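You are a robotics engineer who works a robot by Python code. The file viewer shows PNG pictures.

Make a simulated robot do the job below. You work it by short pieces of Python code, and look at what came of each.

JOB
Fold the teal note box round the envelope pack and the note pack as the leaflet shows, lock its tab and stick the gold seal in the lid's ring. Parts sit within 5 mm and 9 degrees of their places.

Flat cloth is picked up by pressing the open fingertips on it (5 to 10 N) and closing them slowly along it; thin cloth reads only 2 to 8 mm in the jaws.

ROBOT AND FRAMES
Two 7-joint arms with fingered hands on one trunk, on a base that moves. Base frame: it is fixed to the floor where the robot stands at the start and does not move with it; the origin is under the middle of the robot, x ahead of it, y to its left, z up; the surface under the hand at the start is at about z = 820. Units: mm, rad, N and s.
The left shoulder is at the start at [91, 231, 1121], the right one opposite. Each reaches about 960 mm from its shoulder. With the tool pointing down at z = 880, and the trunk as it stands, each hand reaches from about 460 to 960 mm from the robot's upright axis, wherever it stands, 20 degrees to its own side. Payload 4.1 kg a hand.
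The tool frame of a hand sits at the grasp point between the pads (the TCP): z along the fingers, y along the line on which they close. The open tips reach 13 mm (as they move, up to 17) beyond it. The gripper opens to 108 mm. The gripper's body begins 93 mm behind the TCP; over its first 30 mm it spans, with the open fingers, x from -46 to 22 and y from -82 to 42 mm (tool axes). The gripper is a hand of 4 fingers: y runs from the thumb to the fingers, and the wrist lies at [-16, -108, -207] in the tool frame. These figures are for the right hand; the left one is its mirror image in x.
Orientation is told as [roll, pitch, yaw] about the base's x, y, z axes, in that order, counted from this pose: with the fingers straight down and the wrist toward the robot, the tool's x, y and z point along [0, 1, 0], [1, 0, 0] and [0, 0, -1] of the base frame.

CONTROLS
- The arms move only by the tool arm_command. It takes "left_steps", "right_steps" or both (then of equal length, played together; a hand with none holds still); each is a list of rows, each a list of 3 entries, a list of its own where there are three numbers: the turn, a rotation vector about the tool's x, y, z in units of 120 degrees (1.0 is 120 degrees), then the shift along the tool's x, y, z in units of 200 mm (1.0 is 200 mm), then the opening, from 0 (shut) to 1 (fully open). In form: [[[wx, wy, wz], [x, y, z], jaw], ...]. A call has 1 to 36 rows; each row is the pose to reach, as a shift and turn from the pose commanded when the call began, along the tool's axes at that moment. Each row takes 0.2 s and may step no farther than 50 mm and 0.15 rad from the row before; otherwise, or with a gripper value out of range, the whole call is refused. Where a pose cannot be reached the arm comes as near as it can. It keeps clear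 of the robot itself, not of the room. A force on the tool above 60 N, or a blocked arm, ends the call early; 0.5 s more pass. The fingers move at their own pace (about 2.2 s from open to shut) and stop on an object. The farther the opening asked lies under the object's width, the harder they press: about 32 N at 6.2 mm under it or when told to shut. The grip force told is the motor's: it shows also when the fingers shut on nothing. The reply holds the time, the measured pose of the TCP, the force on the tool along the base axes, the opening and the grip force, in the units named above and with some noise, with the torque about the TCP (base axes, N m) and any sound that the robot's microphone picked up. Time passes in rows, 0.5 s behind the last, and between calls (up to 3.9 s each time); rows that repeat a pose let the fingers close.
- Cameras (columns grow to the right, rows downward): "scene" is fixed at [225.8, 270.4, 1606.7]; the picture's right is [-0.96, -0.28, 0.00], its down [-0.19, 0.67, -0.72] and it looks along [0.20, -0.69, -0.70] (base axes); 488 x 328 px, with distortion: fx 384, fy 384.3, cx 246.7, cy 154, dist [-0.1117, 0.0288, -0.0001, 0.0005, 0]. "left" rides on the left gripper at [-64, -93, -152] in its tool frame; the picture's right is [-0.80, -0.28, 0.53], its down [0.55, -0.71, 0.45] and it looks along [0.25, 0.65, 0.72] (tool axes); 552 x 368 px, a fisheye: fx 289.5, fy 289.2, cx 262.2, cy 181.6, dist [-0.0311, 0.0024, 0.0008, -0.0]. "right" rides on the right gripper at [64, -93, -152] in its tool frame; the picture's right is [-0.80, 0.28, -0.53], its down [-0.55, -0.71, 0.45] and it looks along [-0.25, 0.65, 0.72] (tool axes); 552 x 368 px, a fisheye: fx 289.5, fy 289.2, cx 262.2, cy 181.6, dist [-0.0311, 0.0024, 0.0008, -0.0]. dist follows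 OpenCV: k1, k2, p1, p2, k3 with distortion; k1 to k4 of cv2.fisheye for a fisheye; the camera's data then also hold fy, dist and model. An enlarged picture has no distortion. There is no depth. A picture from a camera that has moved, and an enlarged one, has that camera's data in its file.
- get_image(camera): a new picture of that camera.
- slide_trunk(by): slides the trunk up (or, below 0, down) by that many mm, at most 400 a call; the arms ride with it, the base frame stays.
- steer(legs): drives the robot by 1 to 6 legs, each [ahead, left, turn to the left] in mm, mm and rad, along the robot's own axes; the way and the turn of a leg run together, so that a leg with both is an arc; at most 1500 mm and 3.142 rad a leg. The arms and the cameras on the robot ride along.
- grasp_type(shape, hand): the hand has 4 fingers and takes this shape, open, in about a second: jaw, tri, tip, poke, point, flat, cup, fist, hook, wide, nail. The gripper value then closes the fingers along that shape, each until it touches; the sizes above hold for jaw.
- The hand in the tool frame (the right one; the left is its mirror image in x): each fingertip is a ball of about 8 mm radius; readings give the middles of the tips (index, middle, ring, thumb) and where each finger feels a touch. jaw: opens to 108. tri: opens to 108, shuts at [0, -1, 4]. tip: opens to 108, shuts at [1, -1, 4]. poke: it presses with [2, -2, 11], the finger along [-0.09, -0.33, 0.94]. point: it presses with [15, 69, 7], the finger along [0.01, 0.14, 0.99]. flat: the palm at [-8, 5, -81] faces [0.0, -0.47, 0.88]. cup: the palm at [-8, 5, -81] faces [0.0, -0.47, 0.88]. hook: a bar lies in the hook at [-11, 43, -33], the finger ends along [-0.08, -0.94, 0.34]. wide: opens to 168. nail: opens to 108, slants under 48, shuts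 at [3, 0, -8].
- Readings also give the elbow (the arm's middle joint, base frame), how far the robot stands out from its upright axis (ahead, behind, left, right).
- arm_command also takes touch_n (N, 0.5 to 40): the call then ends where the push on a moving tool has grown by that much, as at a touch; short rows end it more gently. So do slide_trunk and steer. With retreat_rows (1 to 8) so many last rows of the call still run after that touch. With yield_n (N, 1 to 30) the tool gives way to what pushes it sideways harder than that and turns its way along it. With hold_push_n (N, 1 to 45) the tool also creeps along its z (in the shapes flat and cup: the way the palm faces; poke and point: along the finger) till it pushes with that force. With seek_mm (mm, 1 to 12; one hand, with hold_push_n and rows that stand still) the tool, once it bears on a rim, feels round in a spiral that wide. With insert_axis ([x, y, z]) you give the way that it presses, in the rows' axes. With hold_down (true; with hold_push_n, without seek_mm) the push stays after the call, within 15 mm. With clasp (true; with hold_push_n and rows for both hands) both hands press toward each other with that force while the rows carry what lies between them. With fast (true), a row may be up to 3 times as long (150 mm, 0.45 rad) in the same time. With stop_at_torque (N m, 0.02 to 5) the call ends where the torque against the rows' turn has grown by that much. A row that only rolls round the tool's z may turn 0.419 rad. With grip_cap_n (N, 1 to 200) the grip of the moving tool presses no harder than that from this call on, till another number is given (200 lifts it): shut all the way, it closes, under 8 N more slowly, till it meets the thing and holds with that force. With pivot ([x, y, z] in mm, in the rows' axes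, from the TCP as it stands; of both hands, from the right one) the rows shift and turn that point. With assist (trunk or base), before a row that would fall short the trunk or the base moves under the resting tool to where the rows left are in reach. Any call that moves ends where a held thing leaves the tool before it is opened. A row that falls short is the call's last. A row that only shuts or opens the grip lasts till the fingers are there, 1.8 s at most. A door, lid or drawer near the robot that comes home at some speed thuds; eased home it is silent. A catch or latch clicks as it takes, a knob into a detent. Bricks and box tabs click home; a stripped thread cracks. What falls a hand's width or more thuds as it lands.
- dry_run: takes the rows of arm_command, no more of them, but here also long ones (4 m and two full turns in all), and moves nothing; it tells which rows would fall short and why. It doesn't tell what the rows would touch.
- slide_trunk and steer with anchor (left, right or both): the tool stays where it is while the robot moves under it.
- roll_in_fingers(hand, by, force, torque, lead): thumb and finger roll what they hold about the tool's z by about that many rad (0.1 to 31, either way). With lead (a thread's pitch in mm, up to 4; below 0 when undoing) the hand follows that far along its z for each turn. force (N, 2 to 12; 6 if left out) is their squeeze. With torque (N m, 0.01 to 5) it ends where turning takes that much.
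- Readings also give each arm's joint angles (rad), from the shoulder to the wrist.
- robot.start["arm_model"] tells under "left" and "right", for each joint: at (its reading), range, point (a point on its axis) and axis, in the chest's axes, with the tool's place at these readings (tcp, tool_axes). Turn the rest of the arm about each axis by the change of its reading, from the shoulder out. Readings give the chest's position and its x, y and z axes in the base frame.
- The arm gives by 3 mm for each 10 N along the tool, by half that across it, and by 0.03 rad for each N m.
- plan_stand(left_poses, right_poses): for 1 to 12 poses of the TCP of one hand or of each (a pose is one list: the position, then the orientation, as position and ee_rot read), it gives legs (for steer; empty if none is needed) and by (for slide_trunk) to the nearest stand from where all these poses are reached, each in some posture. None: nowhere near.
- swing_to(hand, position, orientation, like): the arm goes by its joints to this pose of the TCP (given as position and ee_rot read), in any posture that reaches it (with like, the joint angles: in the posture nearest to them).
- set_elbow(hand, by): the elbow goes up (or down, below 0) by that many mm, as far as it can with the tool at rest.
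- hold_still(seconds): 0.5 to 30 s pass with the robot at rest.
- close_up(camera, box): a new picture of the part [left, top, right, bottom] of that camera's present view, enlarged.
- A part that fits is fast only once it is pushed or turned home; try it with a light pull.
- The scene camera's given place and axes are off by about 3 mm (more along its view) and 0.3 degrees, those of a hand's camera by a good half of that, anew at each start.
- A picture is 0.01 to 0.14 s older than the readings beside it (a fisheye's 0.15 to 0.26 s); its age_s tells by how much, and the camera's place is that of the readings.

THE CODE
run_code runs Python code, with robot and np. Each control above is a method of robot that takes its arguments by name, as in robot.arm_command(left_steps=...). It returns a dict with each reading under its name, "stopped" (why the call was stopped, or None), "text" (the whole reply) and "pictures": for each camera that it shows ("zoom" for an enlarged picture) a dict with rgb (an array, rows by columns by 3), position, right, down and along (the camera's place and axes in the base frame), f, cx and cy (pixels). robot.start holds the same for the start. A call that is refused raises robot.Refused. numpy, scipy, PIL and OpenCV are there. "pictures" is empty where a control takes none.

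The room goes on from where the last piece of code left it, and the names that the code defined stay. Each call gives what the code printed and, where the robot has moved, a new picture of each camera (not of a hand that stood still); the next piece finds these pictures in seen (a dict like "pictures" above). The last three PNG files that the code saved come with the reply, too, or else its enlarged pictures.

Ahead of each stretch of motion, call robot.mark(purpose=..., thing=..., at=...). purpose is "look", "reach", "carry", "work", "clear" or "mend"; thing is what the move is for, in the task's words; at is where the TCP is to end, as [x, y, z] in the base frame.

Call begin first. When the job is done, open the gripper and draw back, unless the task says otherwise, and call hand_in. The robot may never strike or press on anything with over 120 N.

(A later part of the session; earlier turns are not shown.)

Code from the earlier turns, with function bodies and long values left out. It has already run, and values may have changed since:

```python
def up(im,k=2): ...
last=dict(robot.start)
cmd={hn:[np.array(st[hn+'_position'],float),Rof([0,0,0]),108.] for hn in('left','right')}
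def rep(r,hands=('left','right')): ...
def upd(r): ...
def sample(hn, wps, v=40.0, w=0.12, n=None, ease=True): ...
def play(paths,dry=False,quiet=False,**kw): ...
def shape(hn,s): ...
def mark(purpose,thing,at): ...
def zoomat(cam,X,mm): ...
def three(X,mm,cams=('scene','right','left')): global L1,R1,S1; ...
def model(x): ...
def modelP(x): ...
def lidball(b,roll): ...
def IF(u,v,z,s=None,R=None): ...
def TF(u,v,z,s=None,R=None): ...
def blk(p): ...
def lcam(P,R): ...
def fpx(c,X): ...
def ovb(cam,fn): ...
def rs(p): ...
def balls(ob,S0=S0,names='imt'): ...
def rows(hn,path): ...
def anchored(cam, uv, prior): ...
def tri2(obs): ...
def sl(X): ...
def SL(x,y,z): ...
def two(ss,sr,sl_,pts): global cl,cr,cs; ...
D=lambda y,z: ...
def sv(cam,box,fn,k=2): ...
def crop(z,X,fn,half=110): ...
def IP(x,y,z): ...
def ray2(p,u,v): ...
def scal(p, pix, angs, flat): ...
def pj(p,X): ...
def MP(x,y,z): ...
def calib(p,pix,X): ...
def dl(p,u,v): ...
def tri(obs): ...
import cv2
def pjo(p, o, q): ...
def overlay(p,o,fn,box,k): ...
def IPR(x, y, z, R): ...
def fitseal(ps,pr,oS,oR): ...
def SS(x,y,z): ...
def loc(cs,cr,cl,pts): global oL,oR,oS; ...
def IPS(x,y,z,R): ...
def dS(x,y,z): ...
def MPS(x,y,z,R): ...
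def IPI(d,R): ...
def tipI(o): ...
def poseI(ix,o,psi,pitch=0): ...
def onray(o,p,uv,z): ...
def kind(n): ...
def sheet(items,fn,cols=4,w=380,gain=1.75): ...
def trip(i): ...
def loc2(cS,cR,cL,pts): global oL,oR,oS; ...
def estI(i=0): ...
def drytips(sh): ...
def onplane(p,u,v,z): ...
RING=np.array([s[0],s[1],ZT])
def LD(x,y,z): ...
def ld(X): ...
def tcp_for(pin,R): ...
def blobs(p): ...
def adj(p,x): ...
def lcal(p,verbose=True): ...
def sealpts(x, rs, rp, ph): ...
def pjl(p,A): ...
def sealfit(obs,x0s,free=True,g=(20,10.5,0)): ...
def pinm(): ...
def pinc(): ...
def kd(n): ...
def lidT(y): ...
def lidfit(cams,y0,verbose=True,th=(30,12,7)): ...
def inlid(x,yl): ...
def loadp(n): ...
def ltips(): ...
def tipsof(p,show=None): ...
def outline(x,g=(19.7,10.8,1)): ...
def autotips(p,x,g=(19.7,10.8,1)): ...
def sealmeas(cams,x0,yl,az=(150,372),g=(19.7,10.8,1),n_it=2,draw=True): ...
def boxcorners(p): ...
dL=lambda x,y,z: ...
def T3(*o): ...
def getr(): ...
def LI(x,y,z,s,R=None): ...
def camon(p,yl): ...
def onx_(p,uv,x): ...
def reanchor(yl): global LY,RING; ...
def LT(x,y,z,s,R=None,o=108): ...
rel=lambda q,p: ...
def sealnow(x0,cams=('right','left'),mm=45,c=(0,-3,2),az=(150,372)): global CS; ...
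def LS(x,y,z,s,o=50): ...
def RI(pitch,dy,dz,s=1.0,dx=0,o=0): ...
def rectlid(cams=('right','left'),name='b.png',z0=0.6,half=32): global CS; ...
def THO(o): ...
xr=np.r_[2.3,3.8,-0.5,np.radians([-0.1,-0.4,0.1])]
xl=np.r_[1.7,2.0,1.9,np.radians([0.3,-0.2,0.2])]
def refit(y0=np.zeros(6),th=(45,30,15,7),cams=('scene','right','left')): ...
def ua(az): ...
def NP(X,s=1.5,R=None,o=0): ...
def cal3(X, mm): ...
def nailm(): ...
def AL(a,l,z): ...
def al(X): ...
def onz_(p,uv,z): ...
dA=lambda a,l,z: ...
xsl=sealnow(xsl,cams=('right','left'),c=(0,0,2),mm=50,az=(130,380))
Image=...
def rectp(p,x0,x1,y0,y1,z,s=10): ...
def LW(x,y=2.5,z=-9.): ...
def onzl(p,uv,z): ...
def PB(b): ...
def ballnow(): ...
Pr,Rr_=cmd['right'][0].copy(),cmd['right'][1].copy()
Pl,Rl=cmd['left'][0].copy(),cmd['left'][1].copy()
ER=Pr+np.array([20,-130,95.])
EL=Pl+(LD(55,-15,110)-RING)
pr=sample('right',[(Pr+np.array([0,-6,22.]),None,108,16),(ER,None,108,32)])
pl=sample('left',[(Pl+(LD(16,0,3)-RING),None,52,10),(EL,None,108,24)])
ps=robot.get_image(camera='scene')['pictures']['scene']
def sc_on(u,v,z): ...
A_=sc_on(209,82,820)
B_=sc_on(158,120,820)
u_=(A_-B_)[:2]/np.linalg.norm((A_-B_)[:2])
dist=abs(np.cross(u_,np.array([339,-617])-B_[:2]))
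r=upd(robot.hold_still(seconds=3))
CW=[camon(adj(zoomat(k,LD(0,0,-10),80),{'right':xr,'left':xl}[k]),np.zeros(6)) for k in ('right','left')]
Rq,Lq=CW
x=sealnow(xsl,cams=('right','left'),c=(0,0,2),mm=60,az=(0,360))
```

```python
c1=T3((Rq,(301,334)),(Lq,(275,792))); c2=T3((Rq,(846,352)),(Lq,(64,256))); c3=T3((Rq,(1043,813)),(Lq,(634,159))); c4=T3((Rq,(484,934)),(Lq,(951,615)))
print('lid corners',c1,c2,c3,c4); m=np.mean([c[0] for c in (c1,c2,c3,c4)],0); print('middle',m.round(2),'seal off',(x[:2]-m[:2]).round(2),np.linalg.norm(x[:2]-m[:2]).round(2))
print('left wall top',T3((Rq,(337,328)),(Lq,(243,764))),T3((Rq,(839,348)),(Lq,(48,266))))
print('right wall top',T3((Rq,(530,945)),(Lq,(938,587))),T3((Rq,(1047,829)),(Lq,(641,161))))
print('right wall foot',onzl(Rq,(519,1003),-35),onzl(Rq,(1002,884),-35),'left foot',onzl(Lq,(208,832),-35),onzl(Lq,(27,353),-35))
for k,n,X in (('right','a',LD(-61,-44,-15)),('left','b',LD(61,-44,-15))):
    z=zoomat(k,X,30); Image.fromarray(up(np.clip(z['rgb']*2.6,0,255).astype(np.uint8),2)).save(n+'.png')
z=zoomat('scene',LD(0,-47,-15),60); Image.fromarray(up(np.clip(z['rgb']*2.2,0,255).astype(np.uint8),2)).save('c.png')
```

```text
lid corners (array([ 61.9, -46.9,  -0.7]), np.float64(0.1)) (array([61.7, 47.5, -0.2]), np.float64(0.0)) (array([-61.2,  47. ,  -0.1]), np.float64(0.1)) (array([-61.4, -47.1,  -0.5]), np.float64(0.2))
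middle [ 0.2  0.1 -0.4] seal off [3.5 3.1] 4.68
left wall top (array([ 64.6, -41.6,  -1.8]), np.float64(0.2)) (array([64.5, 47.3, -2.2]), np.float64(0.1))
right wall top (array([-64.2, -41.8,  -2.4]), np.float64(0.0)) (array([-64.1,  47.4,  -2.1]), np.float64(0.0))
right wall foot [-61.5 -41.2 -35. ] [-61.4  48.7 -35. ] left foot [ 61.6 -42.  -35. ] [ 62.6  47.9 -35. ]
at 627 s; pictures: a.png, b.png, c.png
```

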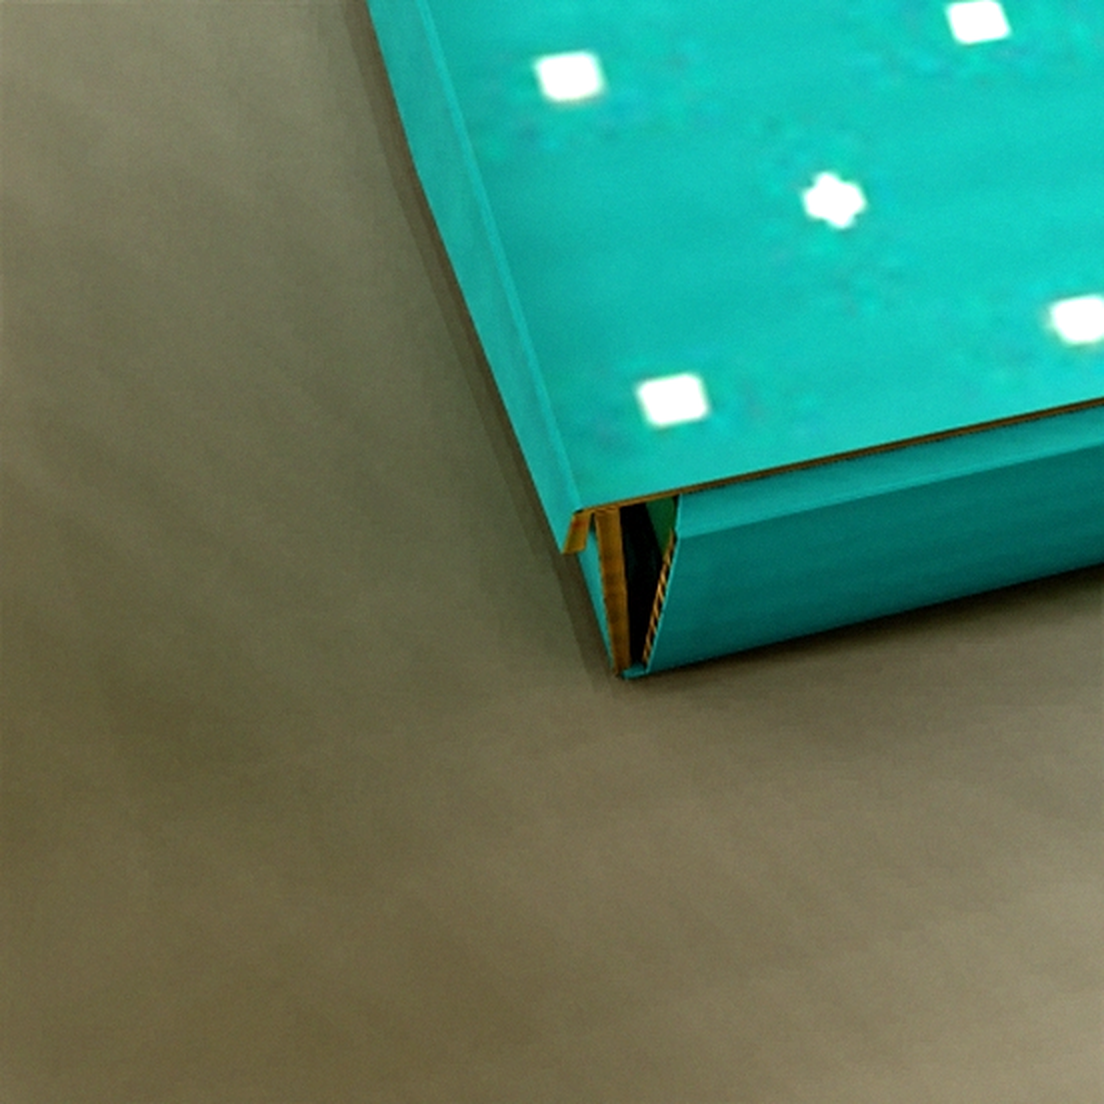

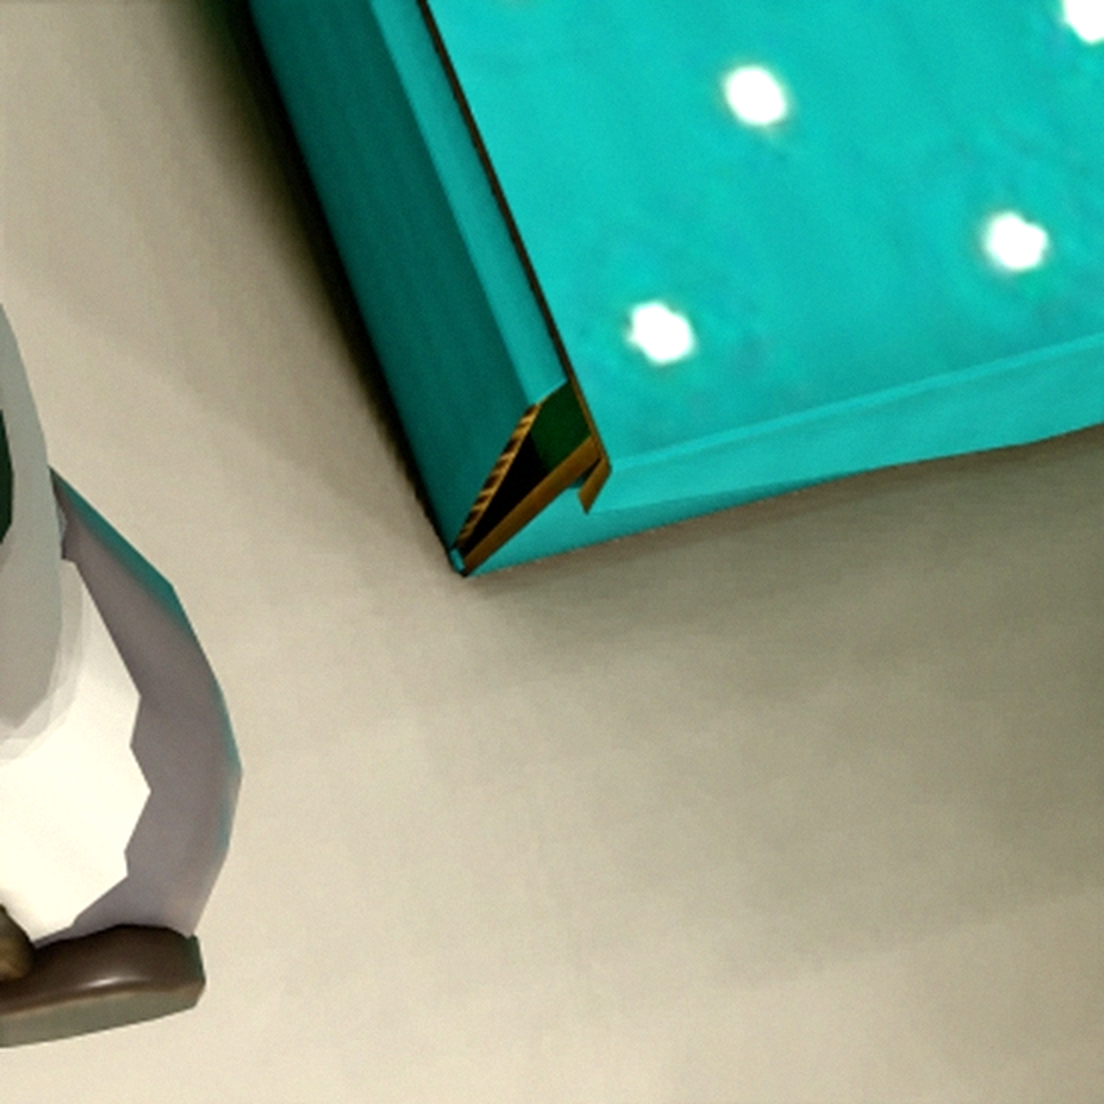

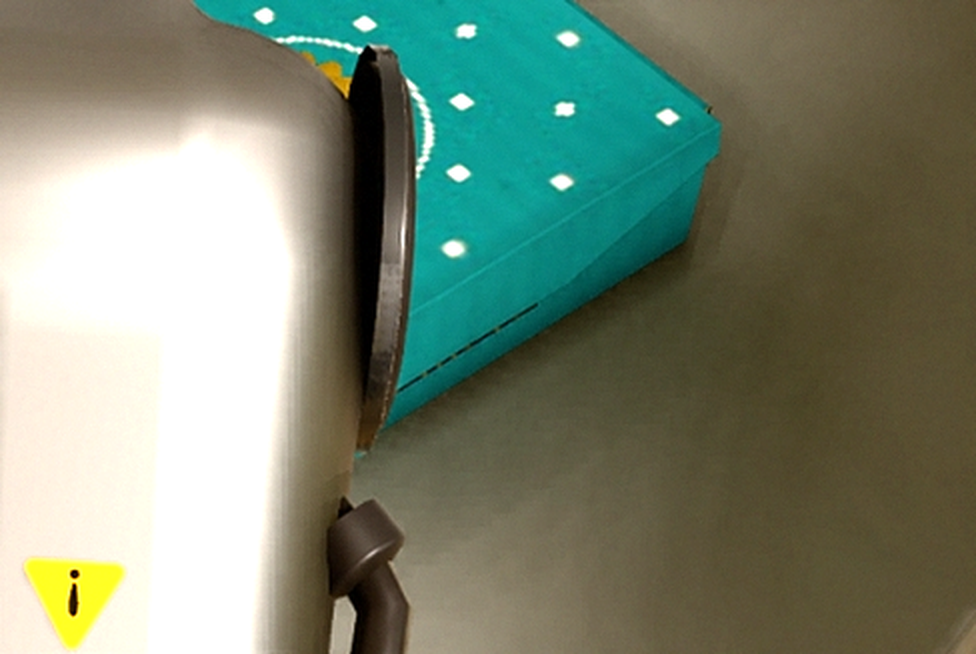

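Request:
hand_in()

```text
Handed in.
```

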